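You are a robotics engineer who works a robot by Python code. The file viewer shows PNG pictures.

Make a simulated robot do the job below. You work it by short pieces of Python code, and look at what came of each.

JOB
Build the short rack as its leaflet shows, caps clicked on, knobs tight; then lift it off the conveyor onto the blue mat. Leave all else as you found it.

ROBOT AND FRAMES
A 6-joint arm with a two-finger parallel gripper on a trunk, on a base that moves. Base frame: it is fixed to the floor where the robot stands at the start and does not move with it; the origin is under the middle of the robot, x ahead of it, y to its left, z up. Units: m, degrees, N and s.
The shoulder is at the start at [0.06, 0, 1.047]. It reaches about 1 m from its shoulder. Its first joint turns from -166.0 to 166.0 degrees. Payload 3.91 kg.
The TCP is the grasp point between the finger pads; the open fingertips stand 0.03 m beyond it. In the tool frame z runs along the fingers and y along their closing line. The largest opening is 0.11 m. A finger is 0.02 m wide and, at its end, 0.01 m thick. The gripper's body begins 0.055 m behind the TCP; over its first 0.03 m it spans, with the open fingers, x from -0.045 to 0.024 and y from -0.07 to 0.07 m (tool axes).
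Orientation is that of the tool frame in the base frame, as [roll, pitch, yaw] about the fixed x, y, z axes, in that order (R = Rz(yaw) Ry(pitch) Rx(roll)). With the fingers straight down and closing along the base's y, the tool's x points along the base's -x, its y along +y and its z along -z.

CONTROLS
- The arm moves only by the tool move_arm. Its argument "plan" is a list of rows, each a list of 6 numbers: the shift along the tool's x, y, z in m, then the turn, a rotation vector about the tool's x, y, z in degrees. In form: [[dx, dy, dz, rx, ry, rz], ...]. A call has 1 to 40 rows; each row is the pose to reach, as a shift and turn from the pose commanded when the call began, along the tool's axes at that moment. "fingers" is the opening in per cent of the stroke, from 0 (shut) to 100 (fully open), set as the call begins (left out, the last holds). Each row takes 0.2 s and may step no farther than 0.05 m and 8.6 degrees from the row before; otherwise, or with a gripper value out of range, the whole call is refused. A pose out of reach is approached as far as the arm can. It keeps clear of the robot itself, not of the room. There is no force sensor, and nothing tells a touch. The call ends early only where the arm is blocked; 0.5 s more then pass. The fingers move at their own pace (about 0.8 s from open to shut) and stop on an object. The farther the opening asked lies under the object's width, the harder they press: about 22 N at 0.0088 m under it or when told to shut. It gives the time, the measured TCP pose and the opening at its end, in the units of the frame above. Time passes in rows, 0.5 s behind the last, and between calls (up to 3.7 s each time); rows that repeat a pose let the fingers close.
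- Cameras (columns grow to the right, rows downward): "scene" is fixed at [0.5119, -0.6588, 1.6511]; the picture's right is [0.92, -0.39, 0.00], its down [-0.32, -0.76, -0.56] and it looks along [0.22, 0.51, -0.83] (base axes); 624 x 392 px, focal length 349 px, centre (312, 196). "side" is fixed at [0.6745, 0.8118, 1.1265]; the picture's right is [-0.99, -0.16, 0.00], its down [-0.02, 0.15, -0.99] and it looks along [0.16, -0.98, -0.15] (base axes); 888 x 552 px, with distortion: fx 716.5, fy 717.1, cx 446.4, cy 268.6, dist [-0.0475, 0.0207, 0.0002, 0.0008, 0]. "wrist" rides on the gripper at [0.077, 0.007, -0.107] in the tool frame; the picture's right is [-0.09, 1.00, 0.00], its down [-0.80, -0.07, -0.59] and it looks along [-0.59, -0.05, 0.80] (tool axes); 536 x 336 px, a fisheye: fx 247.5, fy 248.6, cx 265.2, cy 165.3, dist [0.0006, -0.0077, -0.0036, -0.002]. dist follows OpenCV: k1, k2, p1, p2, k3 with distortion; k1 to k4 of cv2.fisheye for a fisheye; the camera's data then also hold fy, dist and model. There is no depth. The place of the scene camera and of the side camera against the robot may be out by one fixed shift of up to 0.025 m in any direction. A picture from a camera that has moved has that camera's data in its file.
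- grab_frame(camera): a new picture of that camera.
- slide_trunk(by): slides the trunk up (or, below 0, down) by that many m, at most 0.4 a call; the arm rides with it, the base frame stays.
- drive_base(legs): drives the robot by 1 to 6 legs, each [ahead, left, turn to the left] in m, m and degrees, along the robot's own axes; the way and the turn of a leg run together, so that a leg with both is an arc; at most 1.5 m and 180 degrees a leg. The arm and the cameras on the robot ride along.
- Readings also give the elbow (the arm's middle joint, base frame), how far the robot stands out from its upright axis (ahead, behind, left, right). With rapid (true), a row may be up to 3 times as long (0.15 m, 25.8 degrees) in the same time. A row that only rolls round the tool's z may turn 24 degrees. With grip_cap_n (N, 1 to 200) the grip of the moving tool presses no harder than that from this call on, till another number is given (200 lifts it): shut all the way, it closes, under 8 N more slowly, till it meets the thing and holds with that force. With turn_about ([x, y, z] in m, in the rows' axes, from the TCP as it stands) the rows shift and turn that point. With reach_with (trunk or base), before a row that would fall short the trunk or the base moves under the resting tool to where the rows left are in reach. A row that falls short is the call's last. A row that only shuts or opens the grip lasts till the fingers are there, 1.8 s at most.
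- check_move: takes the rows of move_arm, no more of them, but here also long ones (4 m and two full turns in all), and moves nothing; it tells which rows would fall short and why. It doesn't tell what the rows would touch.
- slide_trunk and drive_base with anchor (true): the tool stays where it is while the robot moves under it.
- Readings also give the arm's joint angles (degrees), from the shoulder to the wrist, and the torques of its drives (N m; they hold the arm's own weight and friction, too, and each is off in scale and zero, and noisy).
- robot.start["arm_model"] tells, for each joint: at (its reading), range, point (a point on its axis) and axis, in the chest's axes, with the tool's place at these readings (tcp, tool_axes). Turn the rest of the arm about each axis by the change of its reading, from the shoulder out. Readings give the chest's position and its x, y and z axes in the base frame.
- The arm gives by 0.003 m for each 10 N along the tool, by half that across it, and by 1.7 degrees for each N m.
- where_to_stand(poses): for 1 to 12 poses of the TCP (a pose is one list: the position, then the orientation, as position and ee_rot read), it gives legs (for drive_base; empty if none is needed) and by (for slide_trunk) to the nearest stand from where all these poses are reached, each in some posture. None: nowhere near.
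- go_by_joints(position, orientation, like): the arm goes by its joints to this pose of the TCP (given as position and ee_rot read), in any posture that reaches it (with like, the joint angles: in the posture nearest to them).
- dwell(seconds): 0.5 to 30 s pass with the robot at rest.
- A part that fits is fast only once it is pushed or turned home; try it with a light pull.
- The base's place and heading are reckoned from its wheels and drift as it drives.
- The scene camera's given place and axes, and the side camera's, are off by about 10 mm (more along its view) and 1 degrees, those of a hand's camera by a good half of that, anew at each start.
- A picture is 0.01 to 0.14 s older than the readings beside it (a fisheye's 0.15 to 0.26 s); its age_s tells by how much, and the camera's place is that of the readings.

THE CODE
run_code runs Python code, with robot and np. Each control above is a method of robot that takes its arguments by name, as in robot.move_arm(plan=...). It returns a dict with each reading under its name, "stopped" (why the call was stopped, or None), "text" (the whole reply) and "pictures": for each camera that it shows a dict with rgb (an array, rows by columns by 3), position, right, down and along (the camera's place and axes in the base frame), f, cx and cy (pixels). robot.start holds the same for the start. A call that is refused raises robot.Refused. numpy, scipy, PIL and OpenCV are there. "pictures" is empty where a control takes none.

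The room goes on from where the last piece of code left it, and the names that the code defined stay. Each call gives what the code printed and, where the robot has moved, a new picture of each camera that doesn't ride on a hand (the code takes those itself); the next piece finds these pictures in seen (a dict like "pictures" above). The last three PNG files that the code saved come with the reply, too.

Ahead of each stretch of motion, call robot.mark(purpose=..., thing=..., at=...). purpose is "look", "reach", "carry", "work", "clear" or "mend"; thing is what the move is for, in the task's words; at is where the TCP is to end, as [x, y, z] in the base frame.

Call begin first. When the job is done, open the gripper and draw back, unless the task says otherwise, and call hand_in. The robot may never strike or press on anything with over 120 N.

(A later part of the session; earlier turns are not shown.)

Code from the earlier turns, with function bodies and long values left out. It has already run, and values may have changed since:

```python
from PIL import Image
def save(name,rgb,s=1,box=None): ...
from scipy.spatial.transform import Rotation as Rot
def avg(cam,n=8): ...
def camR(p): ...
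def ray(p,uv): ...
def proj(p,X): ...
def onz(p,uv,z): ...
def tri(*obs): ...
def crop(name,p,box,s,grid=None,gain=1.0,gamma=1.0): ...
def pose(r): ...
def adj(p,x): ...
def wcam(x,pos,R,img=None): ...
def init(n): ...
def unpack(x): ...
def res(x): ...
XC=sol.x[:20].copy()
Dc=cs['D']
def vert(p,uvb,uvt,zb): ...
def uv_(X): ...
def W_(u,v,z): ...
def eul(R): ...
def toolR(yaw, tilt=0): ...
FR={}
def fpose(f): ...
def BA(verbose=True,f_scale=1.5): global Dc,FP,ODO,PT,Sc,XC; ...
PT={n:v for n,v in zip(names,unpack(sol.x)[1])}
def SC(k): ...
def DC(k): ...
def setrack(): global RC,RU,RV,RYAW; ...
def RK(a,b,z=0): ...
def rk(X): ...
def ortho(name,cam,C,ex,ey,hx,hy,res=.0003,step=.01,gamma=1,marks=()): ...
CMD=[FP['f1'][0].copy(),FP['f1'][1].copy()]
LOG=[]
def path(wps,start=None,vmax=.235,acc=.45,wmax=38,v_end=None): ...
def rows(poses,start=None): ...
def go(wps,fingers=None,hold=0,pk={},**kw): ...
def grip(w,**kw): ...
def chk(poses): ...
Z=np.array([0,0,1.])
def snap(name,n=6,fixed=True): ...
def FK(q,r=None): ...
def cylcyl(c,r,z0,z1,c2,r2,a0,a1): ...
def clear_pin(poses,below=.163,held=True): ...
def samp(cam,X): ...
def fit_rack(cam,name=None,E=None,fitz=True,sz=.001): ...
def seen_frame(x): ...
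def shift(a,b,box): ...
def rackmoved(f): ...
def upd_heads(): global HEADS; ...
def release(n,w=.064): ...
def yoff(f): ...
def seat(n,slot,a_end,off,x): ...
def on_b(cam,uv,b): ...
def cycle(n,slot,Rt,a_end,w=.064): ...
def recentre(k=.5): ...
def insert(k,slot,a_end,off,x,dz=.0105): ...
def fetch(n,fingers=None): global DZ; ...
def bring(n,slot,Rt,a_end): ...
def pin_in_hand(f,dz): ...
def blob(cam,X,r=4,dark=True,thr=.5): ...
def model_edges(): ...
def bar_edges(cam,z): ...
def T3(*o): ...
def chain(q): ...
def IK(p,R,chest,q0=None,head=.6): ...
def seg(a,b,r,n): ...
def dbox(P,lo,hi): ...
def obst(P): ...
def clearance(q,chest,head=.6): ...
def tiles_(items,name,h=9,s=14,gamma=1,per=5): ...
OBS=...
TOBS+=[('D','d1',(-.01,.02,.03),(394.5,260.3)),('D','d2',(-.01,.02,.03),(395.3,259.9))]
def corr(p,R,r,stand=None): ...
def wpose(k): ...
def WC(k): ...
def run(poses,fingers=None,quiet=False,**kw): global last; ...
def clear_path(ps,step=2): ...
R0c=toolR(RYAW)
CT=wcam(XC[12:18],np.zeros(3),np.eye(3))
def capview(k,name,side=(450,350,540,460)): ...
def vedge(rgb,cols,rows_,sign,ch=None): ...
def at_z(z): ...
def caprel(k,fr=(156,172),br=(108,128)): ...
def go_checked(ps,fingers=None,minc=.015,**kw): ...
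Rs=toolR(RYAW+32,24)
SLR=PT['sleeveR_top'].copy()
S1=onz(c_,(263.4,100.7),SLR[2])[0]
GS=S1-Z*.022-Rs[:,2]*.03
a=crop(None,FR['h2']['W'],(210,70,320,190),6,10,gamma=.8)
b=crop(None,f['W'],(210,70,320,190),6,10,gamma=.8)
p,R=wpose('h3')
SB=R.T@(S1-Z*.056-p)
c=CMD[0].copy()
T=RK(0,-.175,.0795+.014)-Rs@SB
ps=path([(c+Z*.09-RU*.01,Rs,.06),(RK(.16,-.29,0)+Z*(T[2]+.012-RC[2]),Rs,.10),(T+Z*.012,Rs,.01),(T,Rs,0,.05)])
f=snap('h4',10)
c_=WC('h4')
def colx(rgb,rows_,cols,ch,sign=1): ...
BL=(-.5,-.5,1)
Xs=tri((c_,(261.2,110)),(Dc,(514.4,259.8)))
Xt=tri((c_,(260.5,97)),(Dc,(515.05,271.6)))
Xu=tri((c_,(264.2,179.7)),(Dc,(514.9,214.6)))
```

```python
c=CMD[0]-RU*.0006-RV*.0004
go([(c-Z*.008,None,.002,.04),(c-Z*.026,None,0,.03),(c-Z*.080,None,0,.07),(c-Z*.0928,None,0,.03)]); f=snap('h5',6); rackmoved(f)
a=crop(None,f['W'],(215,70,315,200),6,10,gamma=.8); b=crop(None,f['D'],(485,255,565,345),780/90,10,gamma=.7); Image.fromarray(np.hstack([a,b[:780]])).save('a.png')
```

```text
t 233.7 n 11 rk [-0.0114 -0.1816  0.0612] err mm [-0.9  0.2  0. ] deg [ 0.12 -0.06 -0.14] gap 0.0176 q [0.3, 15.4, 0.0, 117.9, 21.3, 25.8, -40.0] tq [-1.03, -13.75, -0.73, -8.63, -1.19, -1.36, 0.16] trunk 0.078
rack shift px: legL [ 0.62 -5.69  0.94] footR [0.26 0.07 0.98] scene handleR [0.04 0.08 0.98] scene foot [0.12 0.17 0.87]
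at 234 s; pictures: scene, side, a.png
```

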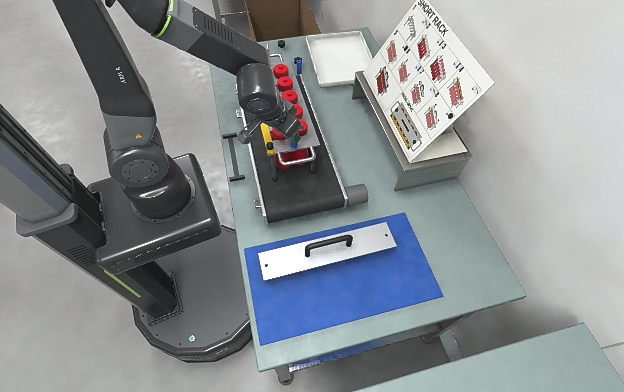

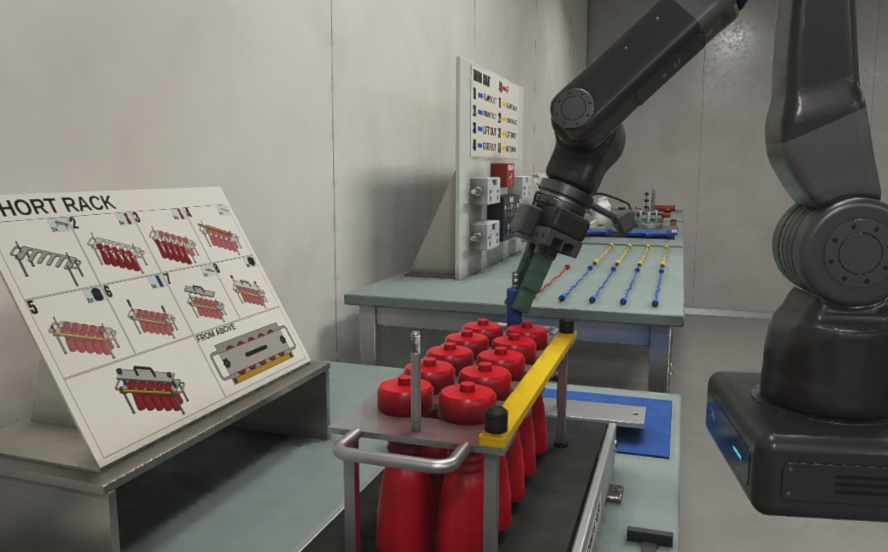

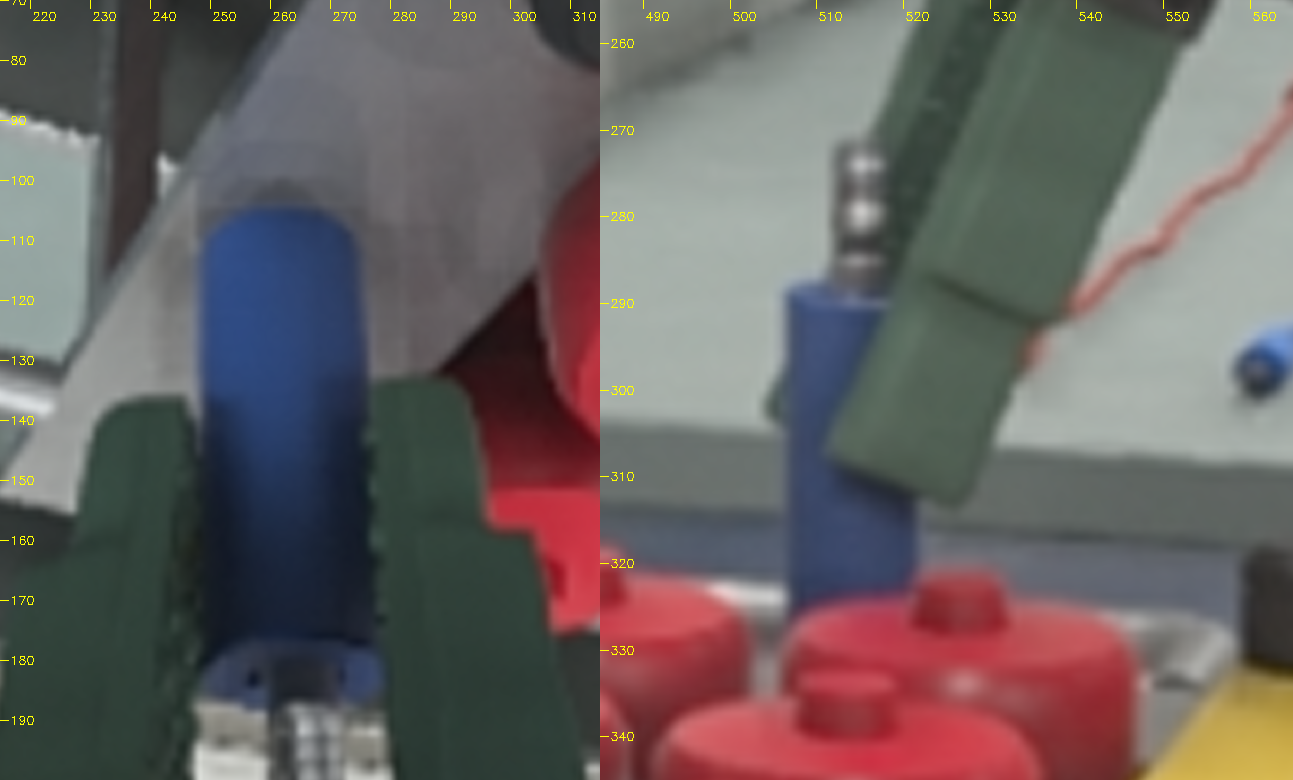

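```python
robot.mark(purpose='clear',thing='blue sleeve 1',at=RK(0,-.16,.16).round(4).tolist())
c=CMD[0].copy()
ps=[tuple(CMD)]*2+path([(c+Z*.05-Rs[:,2]*.01,Rs,.03),(RK(0,-.16,.16),R0c)])
go_checked(ps,.036)
d=Rot.from_euler('z',-.35,degrees=True).apply(.2*RV)
robot.mark(purpose='reach',thing='blue sleeve 2',at=(PT['sleeveL_top']+Z*.008).round(4).tolist())
r=robot.drive_base(legs=[[round(float(d[0]),4),round(float(d[1]),4),0]]); last=r; print(r['text'])
STAND=3; ODO[3]=ODO[2].copy(); f=snap('k1',8)
x=fit_rack(WC('k1'),'a.png')
```

```text
12 every row is in reach [(0.039, ('hand', 'studs')), (0.058, ('wrist', 'studs')), (0.074, ('hand', 'rack'))]
t 237.1 n 12 rk [ 0.0006 -0.1598  0.1583] err mm [ 0.7  0.1 -1.7] deg [ 0.18 -0.13 -0.08] gap 0.0357 q [-8.5, 13.5, 0.0, 99.4, 0.1, 66.9, 18.1] tq [-2.01, -16.18, -0.3, -8.75, -1.3, -0.03, 0.11] trunk 0.078
clock: 239.0
position: [0.7734, 0.1296, 1.0844]
ee_rot: [179.8, 0.1, 170.7]
finger_gap: 0.0357
joint angles: [-8.6, 13.5, 0.0, 99.4, 0.1, 66.9, 18.1]
joint torques: [-1.88, -16.87, -0.17, -8.88, -1.27, 0.05, 0.15]
elbow: [0.4547, 0.1448, 1.4783]
trunk travel left (down, up): [-0.462, 0.078]
robot x, y, heading: [0.3469, 0.1365, 0.3]
stands out: [0.477, 0.28, 0.28, 0.28]
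chest position: [0.3448, 0.1376, 1.0452]
chest axes: [[1.0, 0.0049, -0.0005], [-0.0049, 1.0, -0.0002], [0.0005, 0.0002, 1.0]]
rack fit mm [ 0.6   0.38 -0.08] yaw -0.13 n 75 med res mm -0.01 0.3
at 239 s; pictures: scene, side, a.png
```

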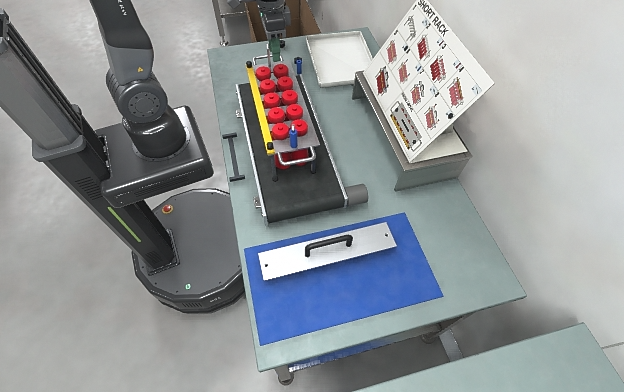

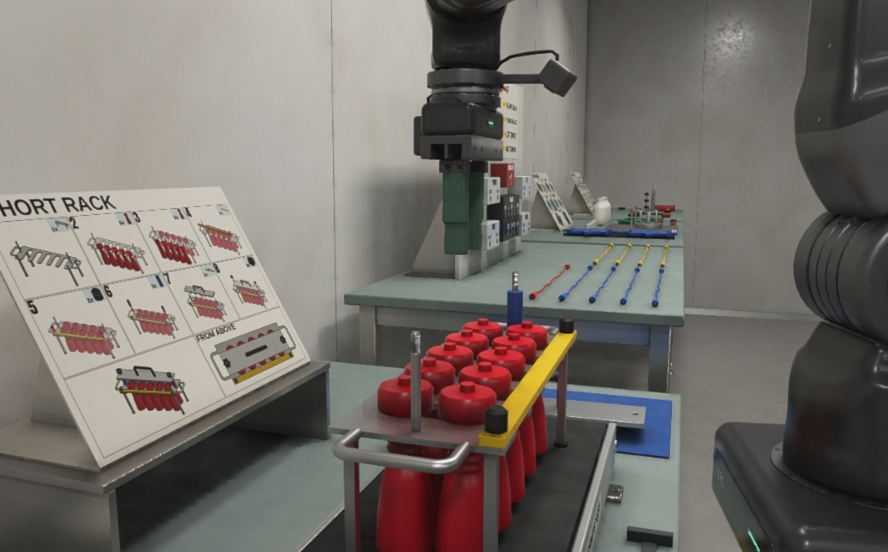

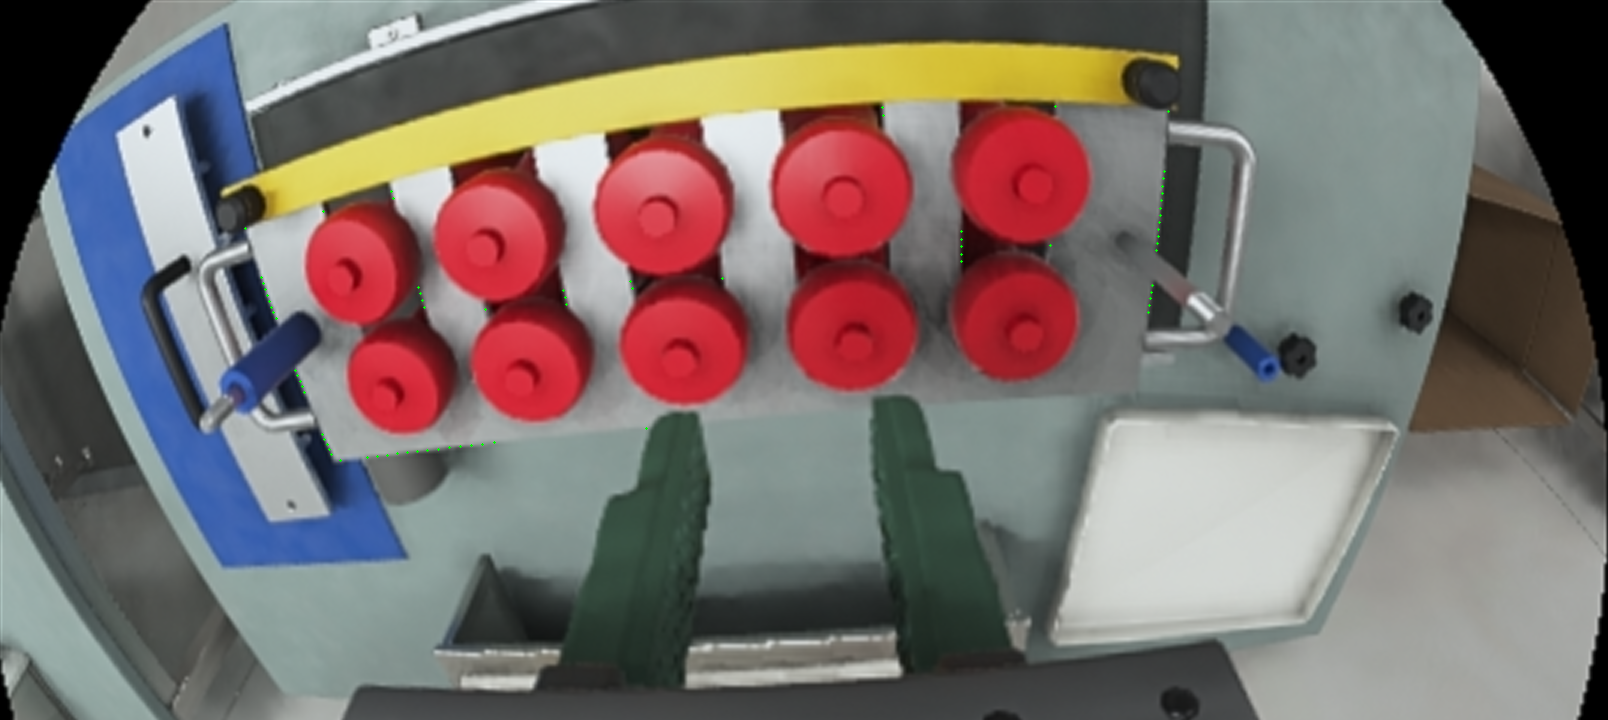

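```python
g={k:(u/3,v/3) for k,(u,v) in dict(mat_c=(228,22),mat_c3=(407,558),mat_c4=(221,566),platehole=(147,132),platehole2=(292,505),sleeveL_top=(1268,370),knob2=(1301,357),knob1=(1419,314),studL_top=(1217,321),studR_top=(208,425),plate_cornerBR=(334,461)).items()}
tiles_([(n,f['W'],uv) for n,uv in g.items()],'a.png',h=9,s=12,per=6,gamma=.7)
OBS+=[('W','k1',n,uv) for n,uv in g.items() if n not in('studL_top','studR_top','plate_cornerBR')]+[('W','h1','sleeveR_top',(263.4,100.7)),('W','c1','cap1',(262.3,152.7)),('W','c1','cap2',(175.2,157.3))]
TOBS+=[('D','k1',(-.01,.025,.03),(445.5,253))][:0]
import io,contextlib
with contextlib.redirect_stdout(io.StringIO()): BA(False)
setrack(); print(XC[12:18],ODO,RC,RYAW,FP['k1'][0])
print([(n,(proj(WC('k1'),PT[n])[0]-uv).round(1).tolist()) for n,uv in g.items()])
x=fit_rack(WC('k1'))
for n in('sleeveL_top','knob1','knob2','platehole','platehole2'): print(n,rk(PT[n]))
nub=[(341,275),(484,250),(657,217),(845,199),(1035,186),(387,396),(521,380),(680,359),(854,343),(1025,334)]
print(np.array([rk(X) for X in onz(WC('k1'),np.array(nub)/3,RC[2]+.0285)])*1e3)
```

```text
[ 0.0111  0.0032 -0.0002  0.0012 -0.007  -0.0021] {0: array([-0.0029, -0.0051, -0.0032]), 2: array([-0.0042, -0.0063, -0.0004]), 3: array([-0.0043, -0.0059, -0.0007])} [0.7613 0.0801 0.9257] -9.240488472410386 [0.7692 0.1239 1.0851]
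[('mat_c', [-0.7, -0.0]), ('mat_c3', [0.1, 0.1]), ('mat_c4', [0.4, 0.2]), ('platehole', [-0.4, -0.4]), ('platehole2', [-0.0, -0.1]), ('sleeveL_top', [-0.0, -0.4]), ('knob2', [0.0, 0.5]), ('knob1', [0.3, 0.2]), ('studL_top', [-0.0, 1.2]), ('studR_top', [-1.2, -0.3]), ('plate_cornerBR', [0.1, -0.2])]
rack fit mm [0.4  0.67 0.43] yaw -0.16 n 74 med res mm -0.03 0.28
sleeveL_top [ 0.1431  0.3775 -0.1514]
knob1 [ 0.1106  0.571  -0.1883]
knob2 [ 0.151   0.4331 -0.1819]
platehole [-0.1397 -0.425  -0.1711]
platehole2 [ 0.2103 -0.4189 -0.1712]
[[ -27.8029 -122.9269   28.5   ]
 [ -24.9844  -60.0293   28.5   ]
 [ -26.5765    3.36     28.5   ]
 [ -26.2904   64.9634   28.5   ]
 [ -28.5843  128.4204   28.5   ]
 [  26.0398 -121.3684   28.5   ]
 [  27.4799  -59.7081   28.5   ]
 [  26.4421    2.72     28.5   ]
 [  26.0458   65.0235   28.5   ]
 [  26.2107  127.2867   28.5   ]]
at 239 s; pictures: a.png
```

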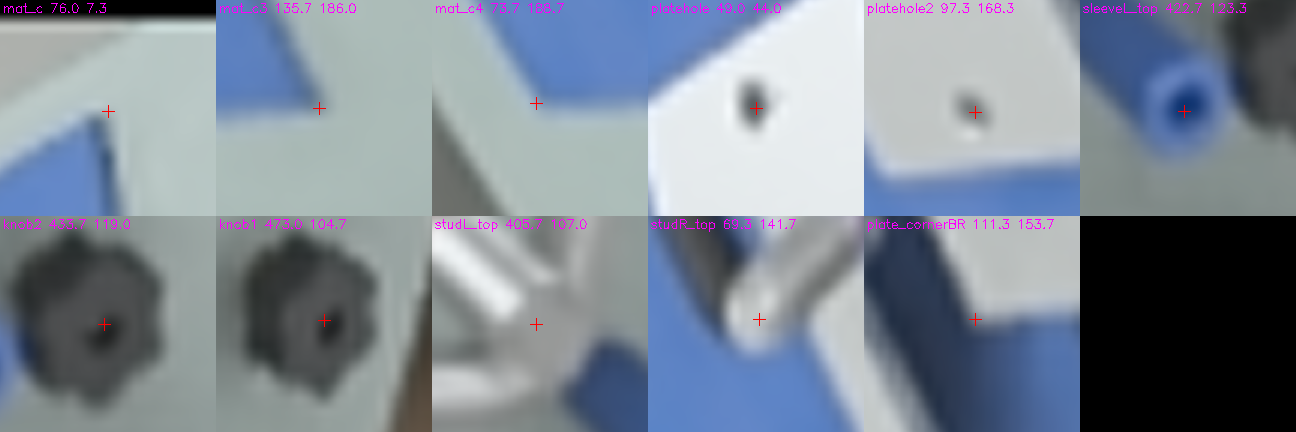

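```python
CMD[0]=FP['k1'][0].copy(); CMD[1]=Rot.from_rotvec([0,0,-.05],degrees=True).as_matrix()@CMD[1]
CH=np.array([.3448-.0043,.1376-.0059,1.046]); HD=.28
R0c=toolR(RYAW); S2=PT['sleeveL_top'].copy(); G=S2+Z*(.03-.022)
robot.mark(purpose='reach',thing='blue sleeve 2',at=G.round(4).tolist())
go_checked(path([(G+Z*(1.07-G[2]),R0c,.14),(G+Z*.035,R0c,0),(G,R0c,0,.08)])); snap('m1',8,False)
r=grip(0); f=snap('m2',8,False)
crop('a.png',FR['m1']['W'],(220,70,500,220),5.5,10,gamma=.7)
print(proj(WC('m1'),[S2,S2-Z*.056,PT['knob2'],PT['knob1']]))
```

```text
17 every row is in reach [(0.047, ('hand', 'conv')), (0.089, ('wrist', 'conv')), (0.094, ('hand', 'rack'))]
t 243.4 n 17 rk [ 0.1469  0.3807 -0.1414] err mm [4.3 2.6 2. ] deg [ 0.08 -0.11 -0.1 ] gap 0.0357 q [-33.4, 68.6, 0.0, 59.2, 0.0, 51.9, 42.9] tq [-1.89, -41.45, -0.57, -6.44, -1.1, 0.01, 0.17] trunk 0.078
t 244.2 n 1 rk [ 0.1474  0.3806 -0.1415] err mm [4.7 2.4 1.9] deg [ 0.08 -0.11 -0.1 ] gap 0.0185 q [-33.3, 68.6, 0.0, 59.1, 0.0, 52.1, 42.9] tq [-1.99, -41.12, -0.48, -7.08, -1.14, 0.06, 0.15] trunk 0.078
[[257.7982 161.4032]
 [259.4006 118.8166]
 [337.3068 139.4841]
 [481.396   89.9321]]
at 244 s; pictures: scene, side, a.png
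```

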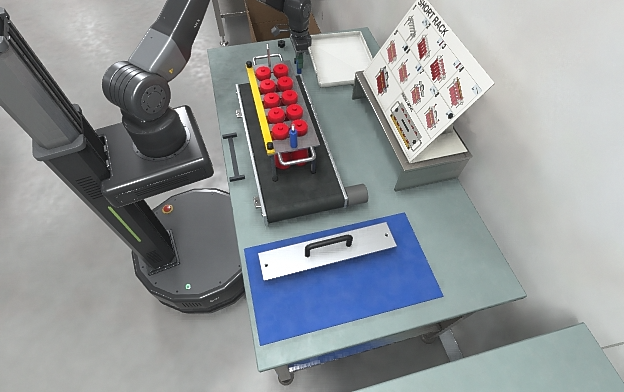

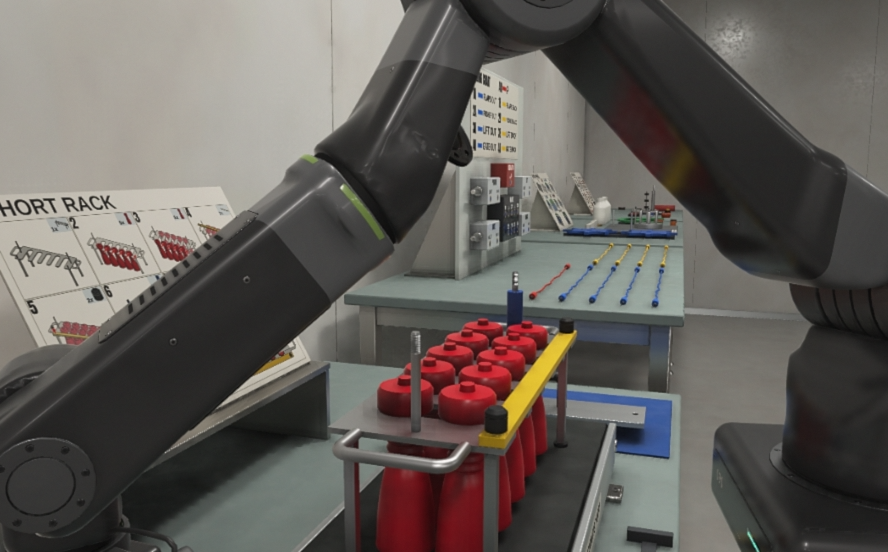

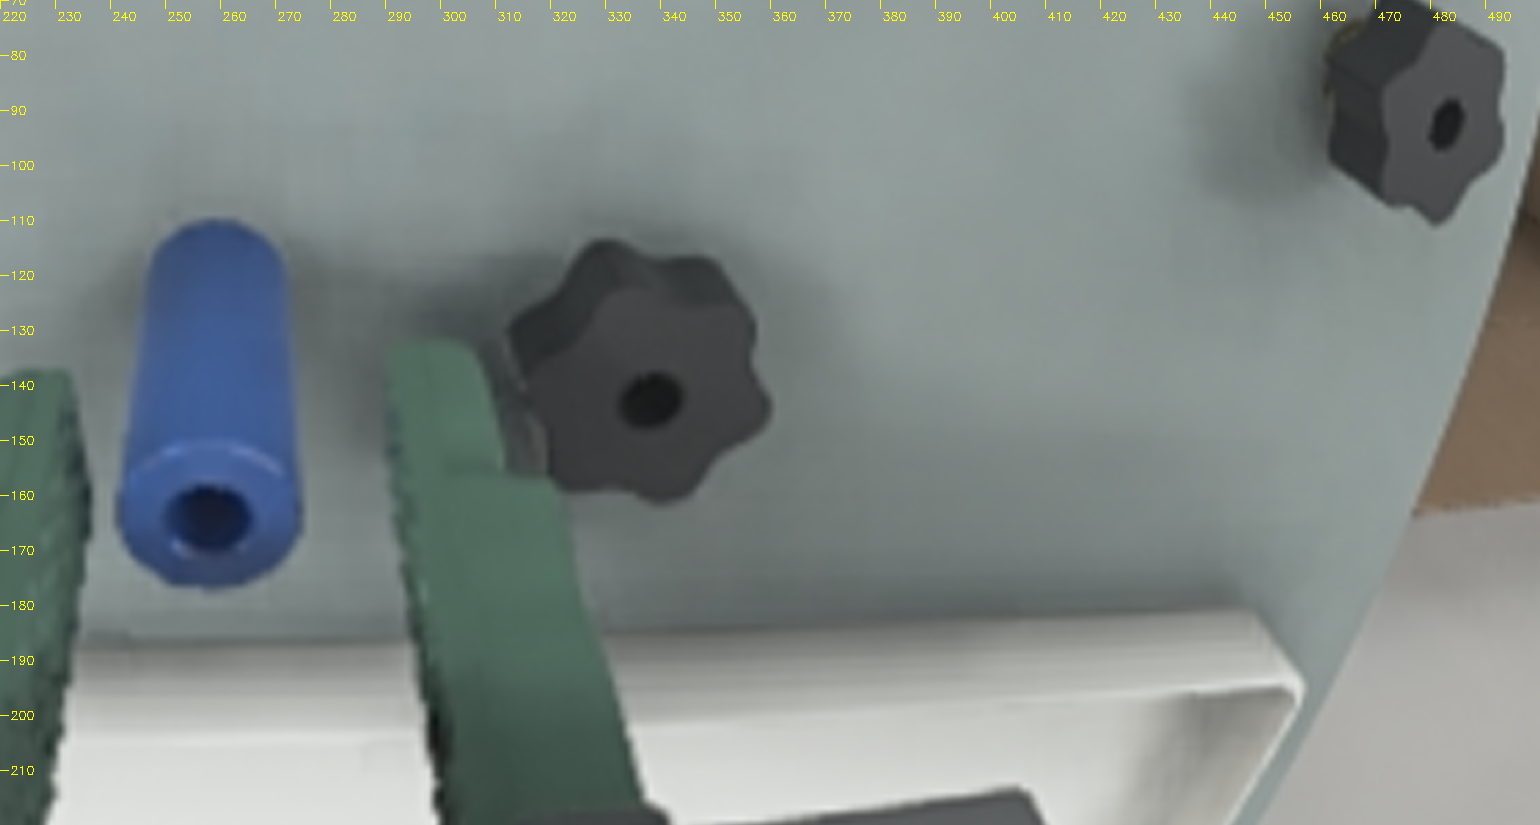

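```python
p,R=wpose('m2'); dz=p[2]-S2[2]; top=onz(CT,(258,164),dz)[0]; print(dz,top); SB=np.array([top[0],0,dz+.056])
recentre(.4)
c=CMD[0].copy(); T=RK(-.0008,.175,.0795+.018)-R0c@SB
ps=path([(c+Z*(T[2]+.012-c[2]),R0c,.10),(T+Z*.012,R0c,.01),(T,R0c,0,.05)])
print([(rk(p+R0c@SB)*1e3).round().tolist() for p,_ in ps])
robot.mark(purpose='carry',thing='blue sleeve 2',at=(RK(0,.175,0)-R0c@SB).round(4).tolist())
go_checked(ps); f=snap('m3',10)
crop('a.png',f['W'],(220,60,310,200),8,10,gamma=.8);
crop('b.png',f['D'],(375,215,465,360),8,10,gamma=.7);
```

```text
0.010393102210474514 [ 0.0014 -0.0026  0.0104]
[[143.0, 379.0, -197.0], [143.0, 379.0, -169.0], [143.0, 379.0, -127.0], [143.0, 379.0, -82.0], [143.0, 379.0, -38.0], [143.0, 379.0, 7.0], [140.0, 374.0, 51.0], [127.0, 355.0, 88.0], [104.0, 323.0, 107.0], [78.0, 286.0, 109.0], [52.0, 250.0, 109.0], [30.0, 218.0, 109.0], [13.0, 195.0, 109.0], [4.0, 182.0, 109.0], [-0.0, 176.0, 104.0], [-1.0, 175.0, 97.0]]
16 every row is in reach [(0.06, ('hand', 'conv')), (0.096, ('hand', 'rack')), (0.1, ('wrist', 'conv'))]
t 247.8 n 16 rk [-0.0012  0.1748  0.1652] err mm [-1.8  0.   1.3] deg [ 0.1  -0.02 -0.1 ] gap 0.0185 q [-26.1, 17.6, 0.0, 93.3, 0.0, 68.9, 35.7] tq [-1.95, -20.32, -0.17, -9.59, -1.39, 0.07, 0.15] trunk 0.078
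at 248 s; pictures: scene, side, a.png, b.png
```

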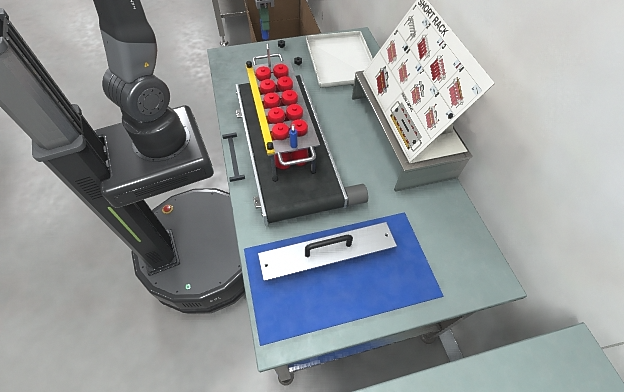

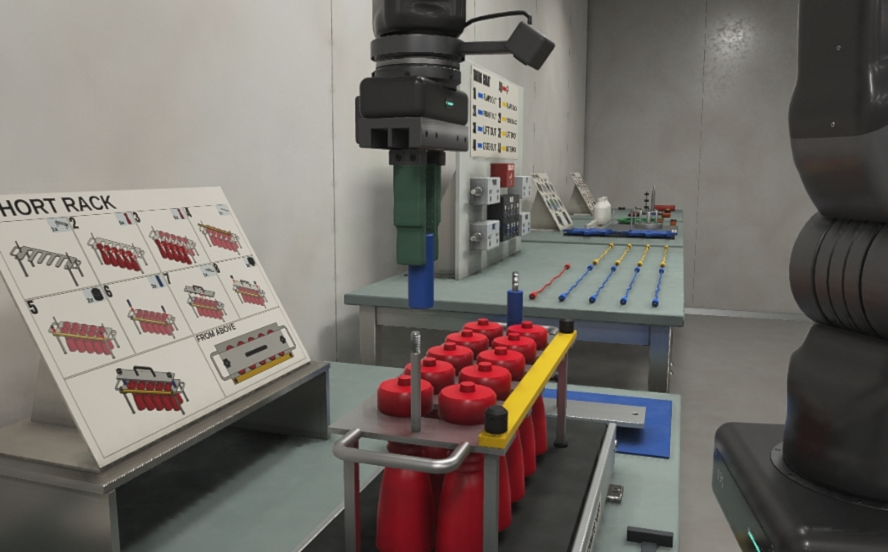

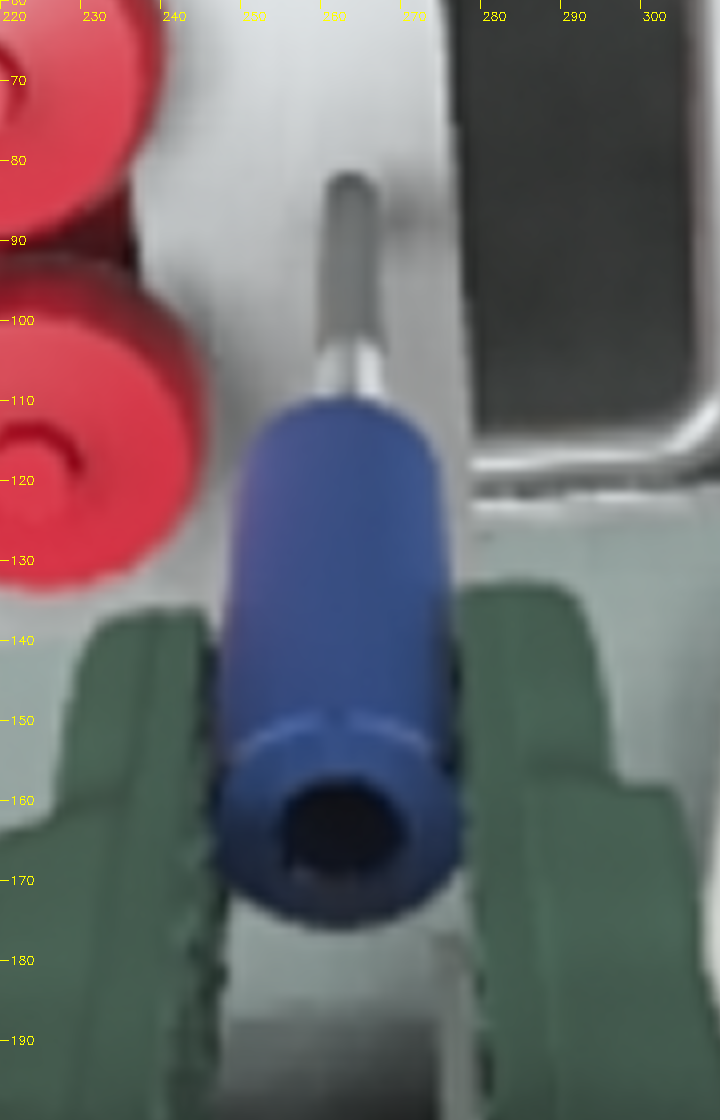

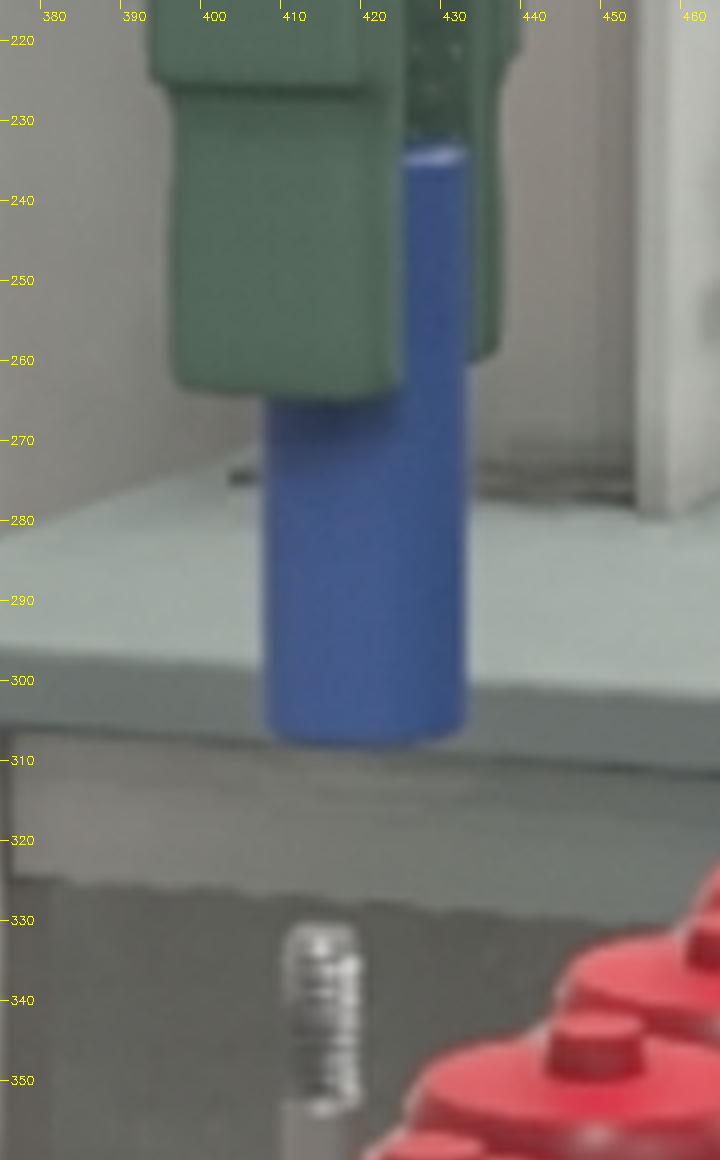

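```python
import inspect
print(CMD, rk(CMD[0]))
print({k:np.round(rk(v),4) for k,v in PT.items()})
for uv in [(420.6,306),(415.2,331.5)]:
    print(rk(on_b(Dc,uv,.175)))
```

```text
[array([0.79  , 0.2527, 1.0896]), array([[-0.987 ,  0.1606,  0.    ],
       [ 0.1606,  0.987 ,  0.    ],
       [ 0.    ,  0.    , -1.    ]])] [0.0006 0.175  0.1639]
{'barhole_L': array([-0.1773,  0.1738, -0.1851]), 'barhole_R': array([-0.1769, -0.1762, -0.1851]), 'footFR': array([-0.0623, -0.1735, -0.1365]), 'mat_c': array([-0.1928, -0.3454, -0.2044]), 'mat_c2': array([-0.1931, -0.6153, -0.2043]), 'mat_c3': array([ 0.3057, -0.3464, -0.2045]), 'mat_c4': array([ 0.3055, -0.6166, -0.2043]), 'pinL_base': array([-0.065 ,  0.1746, -0.    ]), 'pinL_top': array([-0.0651,  0.1747,  0.0185]), 'pinR_base': array([-0.0649, -0.1751,  0.0003]), 'pinR_top': array([-0.0648, -0.1749,  0.0183]), 'pl_c1': array([-0.1549, -0.3847, -0.1713]), 'pl_c2': array([-0.1539, -0.4648, -0.1711]), 'plate_cornerBR': array([ 0.0699, -0.1895, -0.0001]), 'platehole': array([-0.1397, -0.425 , -0.1711]), 'platehole2': array([ 0.2103, -0.4189, -0.1712]), 'studL_base': array([ 0.0001,  0.1747, -0.    ]), 'studL_top': array([-0.0001,  0.1745,  0.0796]), 'studR_base': array([-0.0001, -0.1747,  0.    ]), 'studR_top': array([-0.0002, -0.1747,  0.0793]), 'table_FL': array([-0.2078,  0.6254, -0.2075]), 'table_c': array([-0.207 , -0.6676, -0.2075]), 'h1': array([ 0.252 ,  0.3014, -0.0514]), 'h3': array([ 0.2606,  0.4604, -0.0515]), 'h4': array([ 0.2654,  0.5358, -0.0514]), 'h5': array([ 0.3329,  0.3005, -0.0514]), 'knob1': array([ 0.1106,  0.571 , -0.1883]), 'plate_cornerFL': array([-0.0752,  0.1896, -0.0003]), 'sleeveL_top': array([ 0.1431,  0.3775, -0.1514]), 'h2': array([ 0.2463,  0.3731, -0.0515]), 'h7': array([ 0.3396,  0.455 , -0.0514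]), 'h8': array([ 0.3438,  0.5313, -0.0514]), 'plate_cornerFR': array([-0.0751, -0.1895,  0.0001]), 'knob2': array([ 0.151 ,  0.4331, -0.1819]), 'plate_cornerBL': array([ 0.0696,  0.1894, -0.0001]), 'cap1': array([ 0.2253, -0.1918, -0.1983]), 'cap2': array([ 0.2235, -0.2521, -0.1983]), 'sleeveR_top': array([ 0.4382, -0.3574, -0.1515])}
[-0.7717 -0.0294 -0.8253]
[-0.7673 -0.0286 -0.8457]
at 248 s; pictures: none, as the robot has not moved
```

```python
for uv in [(420.6,306),(415.2,331.5)]:
    print(on_b(Dc,uv,.175))
f=FR['m3']
crop('a.png',f['D'],(380,230,460,410),5,10)
crop('b.png',f['W'],(200,60,330,220),6,10)
print(LOG[-1])
```

```text
[-0.0051  0.175   0.1004]
[-0.0006  0.175   0.08  ]
(247.8, array([0.79  , 0.2527, 1.0896]), array([[-0.987 ,  0.1606,  0.    ],
       [ 0.1606,  0.987 ,  0.    ],
       [ 0.    ,  0.    , -1.    ]]), array([-0.0018,  0.    ,  0.0013]), array([ 0.0987, -0.0161, -0.0972]), [-26.1, 17.6, 0.0, 93.3, 0.0, 68.9, 35.7], [-1.95, -20.32, -0.17, -9.59, -1.39, 0.07, 0.15], 0.0185)
at 248 s; pictures: a.png, b.png
```

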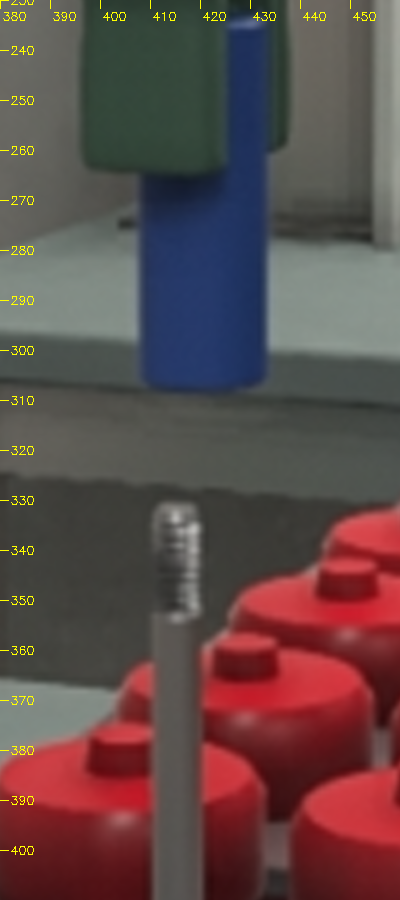

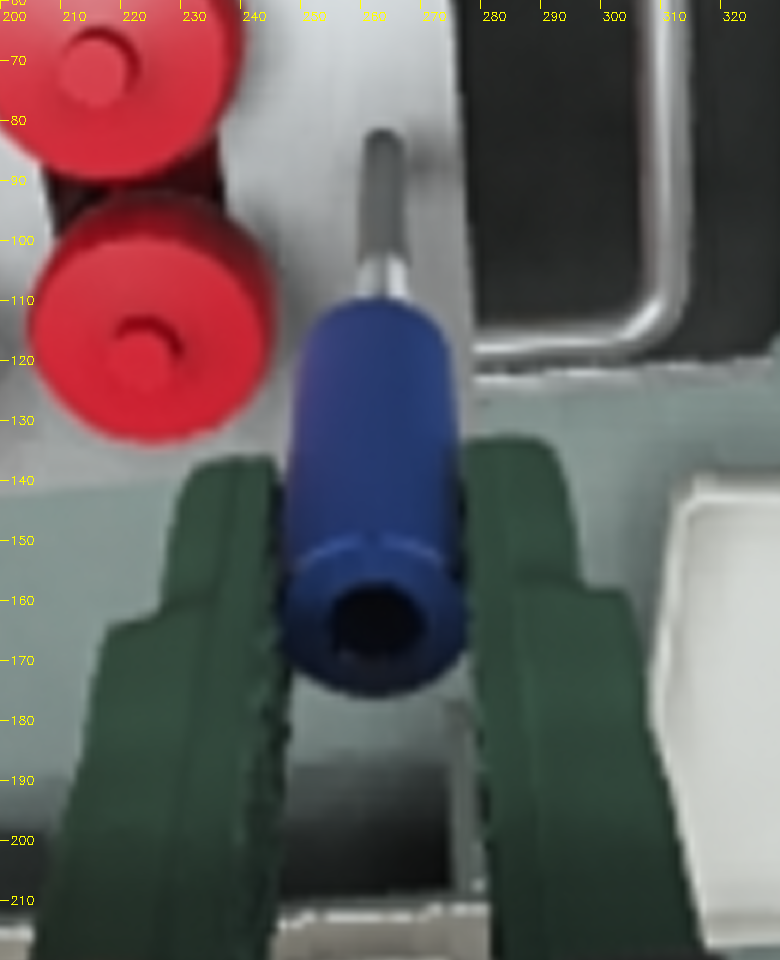

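```python
w=WC('m3')
def sidecol(uvD,colW,w):
    d=ray(Dc,uvD)[0]; 
    ts=np.linspace(.3,.9,6001); P=Dc['position']+ts[:,None]*d
    uv=proj(w,P); i=np.argmin(abs(uv[:,0]-colW)+1e3*(abs(np.array([rk(p)[1] for p in P])-.175)>.03))
    return rk(P[i]),uv[i]
print(sidecol((420.6,306),262.5,w))
print(sidecol((420.6,236),262.8,w))
print(sidecol((415.3,345),263.6,w))
print(sidecol((415.6,400),263.8,w))
print(proj(w,np.array([RK(0,.175,z) for z in (0,.03,.06,.08)])))
```

```text
(array([-0.0048,  0.174 ,  0.1002]), array([262.5239, 119.2651]))
(array([-0.0051,  0.1746,  0.1543]), array([262.7364, 159.9237]))
(array([-0.0004,  0.1744,  0.0691]), array([263.6183, 108.1629]))
(array([-0.0005,  0.1744,  0.0248]), array([263.8295,  91.1827]))
[[264.4905  84.2874]
 [264.4502  93.3256]
 [264.4015 104.5706]
 [264.3629 113.6979]]
at 248 s; pictures: none, as the robot has not moved
```

```python
robot.mark(purpose='carry',thing='blue sleeve 2',at=RK(.005,.1754,.067).tolist())
c=CMD[0]+.0044*RU+.0004*RV
go([(c-Z*.004,None,.002,.04),(c-Z*.013,None,0,.03)])
f=snap('m4')
crop('a.png',f['D'],(380,230,460,410),5,10)
crop('b.png',f['W'],(200,60,330,220),6,10)
```

```text
t 248.9 n 3 rk [0.0033 0.1743 0.1501] err mm [-1.8 -0.8 -0.8] deg [ 0.08 -0.11 -0.1 ] gap 0.0185 q [-25.8, 19.0, 0.0, 94.1, 0.0, 66.7, 35.4] tq [-2.14, -20.67, -0.29, -8.95, -1.35, -0.03, 0.16] trunk 0.078
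at 249 s; pictures: scene, side, a.png, b.png
```

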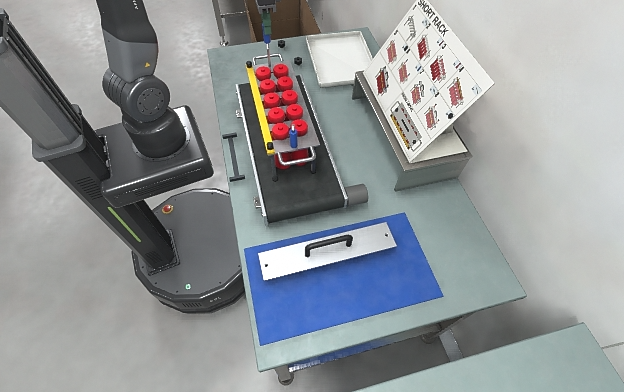

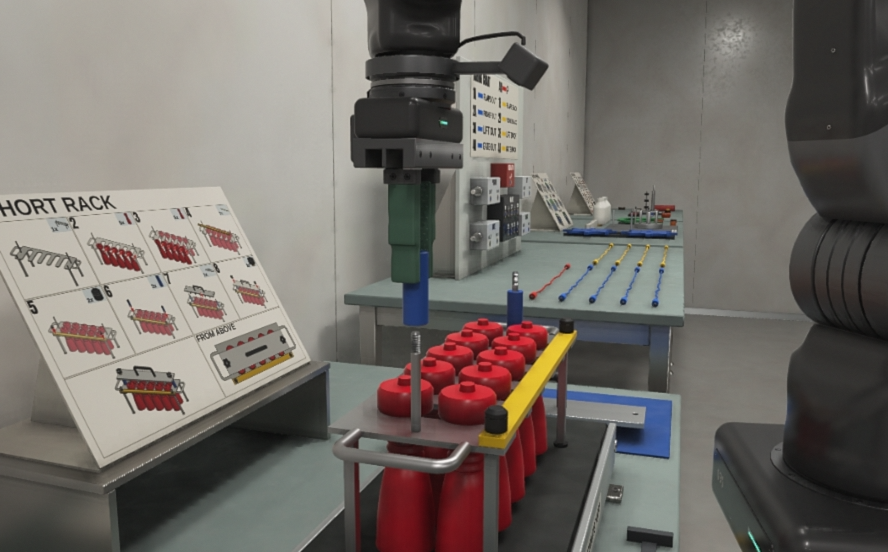

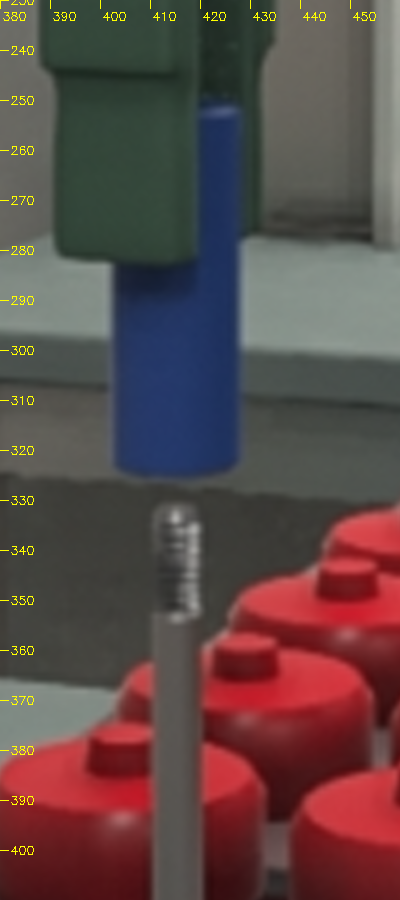

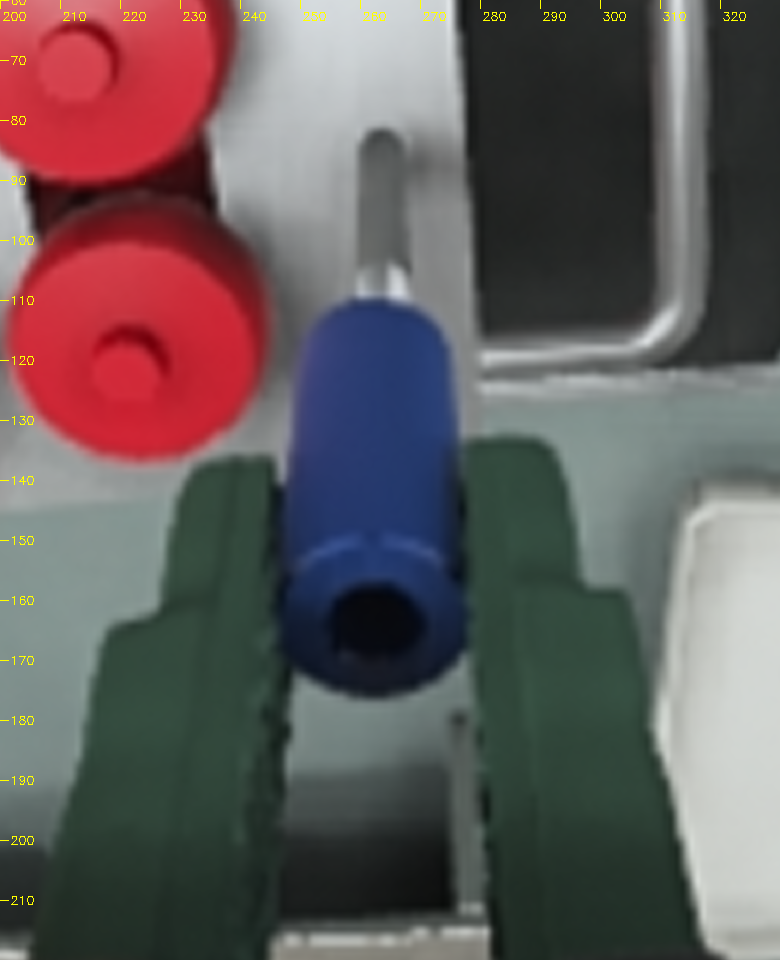

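```python
print(sidecol((415.3,323.5),262.5,WC('m4')), sidecol((415.3,345),263.6,WC('m4')))
c=CMD[0]+.0006*RV
go([(c-Z*.003,None,.001,.03),(c-Z*.018,None,0,.03),(c-Z*.072,None,0,.07),(c-Z*.0835,None,0,.03)])
f=snap('m5'); rackmoved(f)
crop('a.png',f['D'],(370,300,470,450),5,10)
crop('b.png',f['W'],(200,60,330,220),6,10)
```

```text
(array([-0.0004,  0.174 ,  0.0861]), array([262.5274, 119.7639])) (array([-0.0006,  0.1748,  0.0693]), array([263.6422, 110.3714]))
t 251.4 n 10 rk [0.0021 0.1747 0.0689] err mm [-3.  -0.8  1.5] deg [ 0.08 -0.11 -0.1 ] gap 0.0182 q [-25.9, 26.2, 0.0, 100.4, 0.0, 53.2, 35.4] tq [-1.97, -21.71, -0.25, -7.51, -1.01, 0.11, 0.11] trunk 0.078
rack shift px: legL [ 0.53 -4.32  0.94] footR [ 0.19 -0.01  0.98] scene handleR [0.04 0.01 0.98] scene foot [-0.03  0.02  0.83]
at 251 s; pictures: scene, side, a.png, b.png
```

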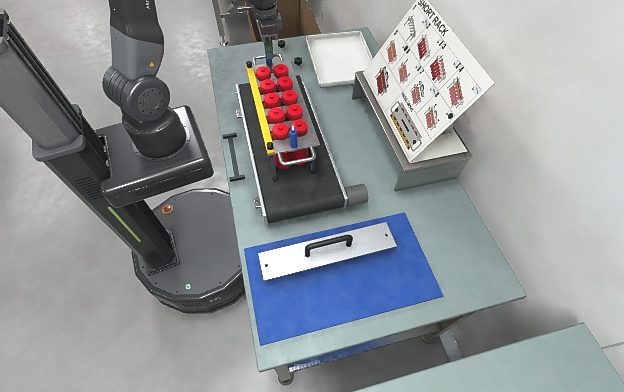

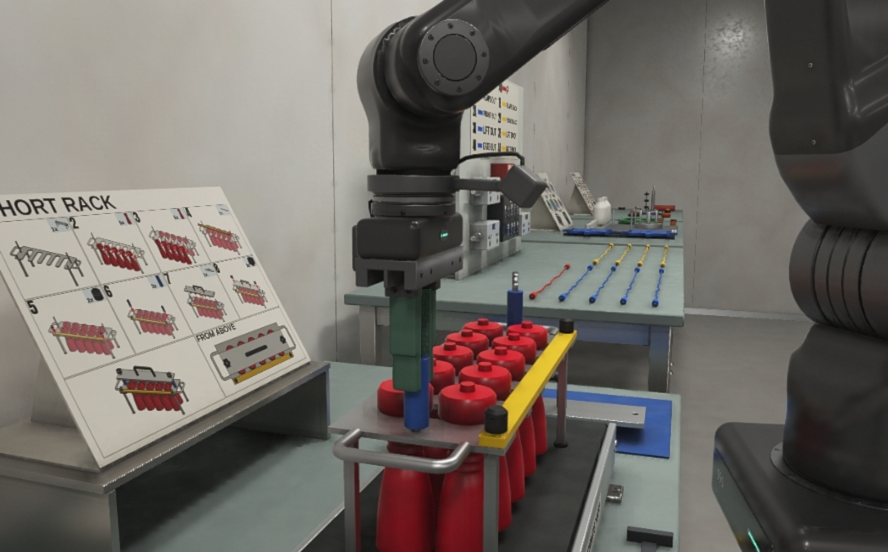

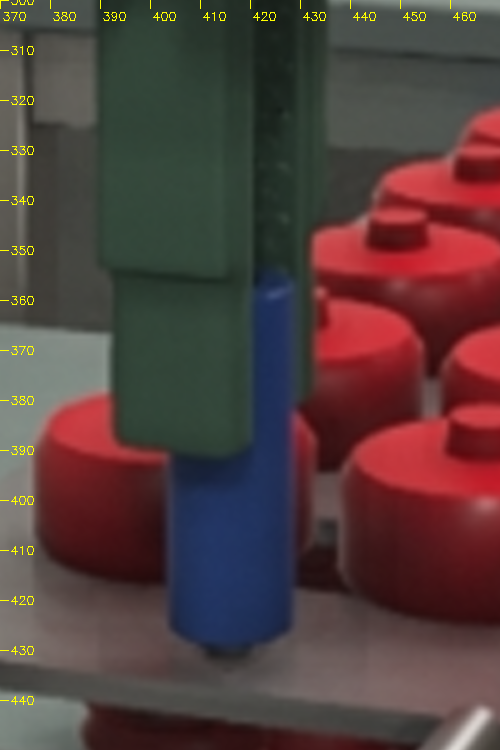

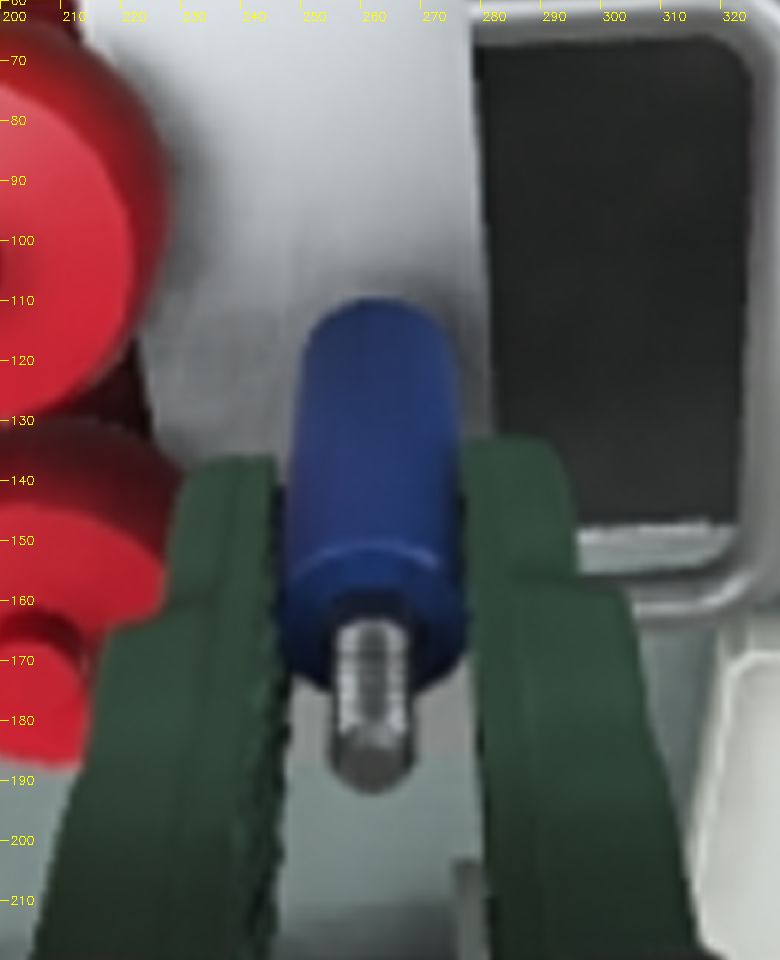

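```python
print(list(FR.keys()))
f=FR['m5']
crop('a.png',f['S'],(245,210,410,300),7,10)
# which stored wrist frames see the handle
H=RK(.035,-.422,-.14)
for k in FR:
    try:
        w=WC(k); uv=proj(w,H[None])[0]; d=H-w['position']
        if 0<uv[0]<536 and 0<uv[1]<336 and d@w['along']>0: print(k,uv.round(0),np.linalg.norm(d).round(3),FR[k]['stand'])
    except Exception as e: pass
```

```text
['f1', 'f0', 'f2', 'f3o', 'f3', 'f4', 'f5', 'g2o', 'g2', 'p2', 's2', 'g3o', 'g3', 'p3', 's3', 'g4o', 'g4', 'p4', 's4', 'g5o', 'g5', 'p5', 's5', 'g6o', 'g6', 'p6', 's6', 'g7o', 'g7', 'p7', 's7', 'g8o', 'g8', 'p8', 's8', 'g9o', 'g9', 'p9', 's9', 'g10o', 'g10', 'p10', 's10', 'b1', 'b2', 'b3', 'b4', 'b5', 'd1', 'd2', 'c1', 'c2', 'c3', 'c4', 'c5', 'c6', 'c7', 'c8', 'c9', 'c10', 'c11', 'c12', 'c13', 'c14', 'e1', 'e2', 'e3', 'e4', 'e5', 'h1', 'h2', 'h3', 'h4', 'h5', 'k1', 'm1', 'm2', 'm3', 'm4', 'm5']
f1 [49. 69.] 0.69 1
f0 [256. 190.] 0.617 0
f4 [270. 242.] 0.524 1
f5 [202. 227.] 0.479 1
p2 [259. 259.] 0.566 1
s2 [196. 244.] 0.531 1
p3 [247. 270.] 0.614 1
s3 [188. 258.] 0.583 1
p4 [239. 282.] 0.662 1
s4 [184. 270.] 0.637 1
p5 [230. 288.] 0.721 1
s5 [180. 278.] 0.695 1
p6 [221. 242.] 0.517 1
s6 [181. 223.] 0.479 1
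p7 [205. 250.] 0.563 1
s7 [168. 236.] 0.529 1
p8 [192. 261.] 0.61 1
s8 [158. 247.] 0.583 1
p9 [181. 271.] 0.661 1
s9 [147. 257.] 0.634 1
p10 [171. 257.] 0.716 1
s10 [142. 247.] 0.697 1
b1 [383. 288.] 0.552 1
b2 [395. 334.] 0.525 1
b3 [395. 334.] 0.526 1
b4 [323. 249.] 0.575 1
b5 [325. 260.] 0.561 1
d1 [97. 42.] 0.467 1
d2 [97. 43.] 0.469 2
c3 [ 28. 164.] 0.712 2
c4 [ 21. 173.] 0.698 2
c5 [ 20. 174.] 0.699 2
c6 [ 20. 174.] 0.698 2
c7 [ 20. 174.] 0.699 2
c8 [ 22. 172.] 0.701 2
c9 [ 25. 168.] 0.708 2
c10 [ 22. 172.] 0.701 2
c11 [ 21. 172.] 0.701 2
c12 [ 21. 172.] 0.701 2
c13 [ 21. 172.] 0.701 2
c14 [ 21. 174.] 0.7 2
e3 [127. 148.] 0.452 2
e4 [119. 160.] 0.429 2
e5 [118. 160.] 0.43 2
h5 [63.  2.] 0.357 2
k1 [ 62. 116.] 0.637 3
m3 [ 37. 125.] 0.743 3
m4 [ 33. 126.] 0.734 3
m5 [ 14. 144.] 0.694 3
at 251 s; pictures: a.png
```

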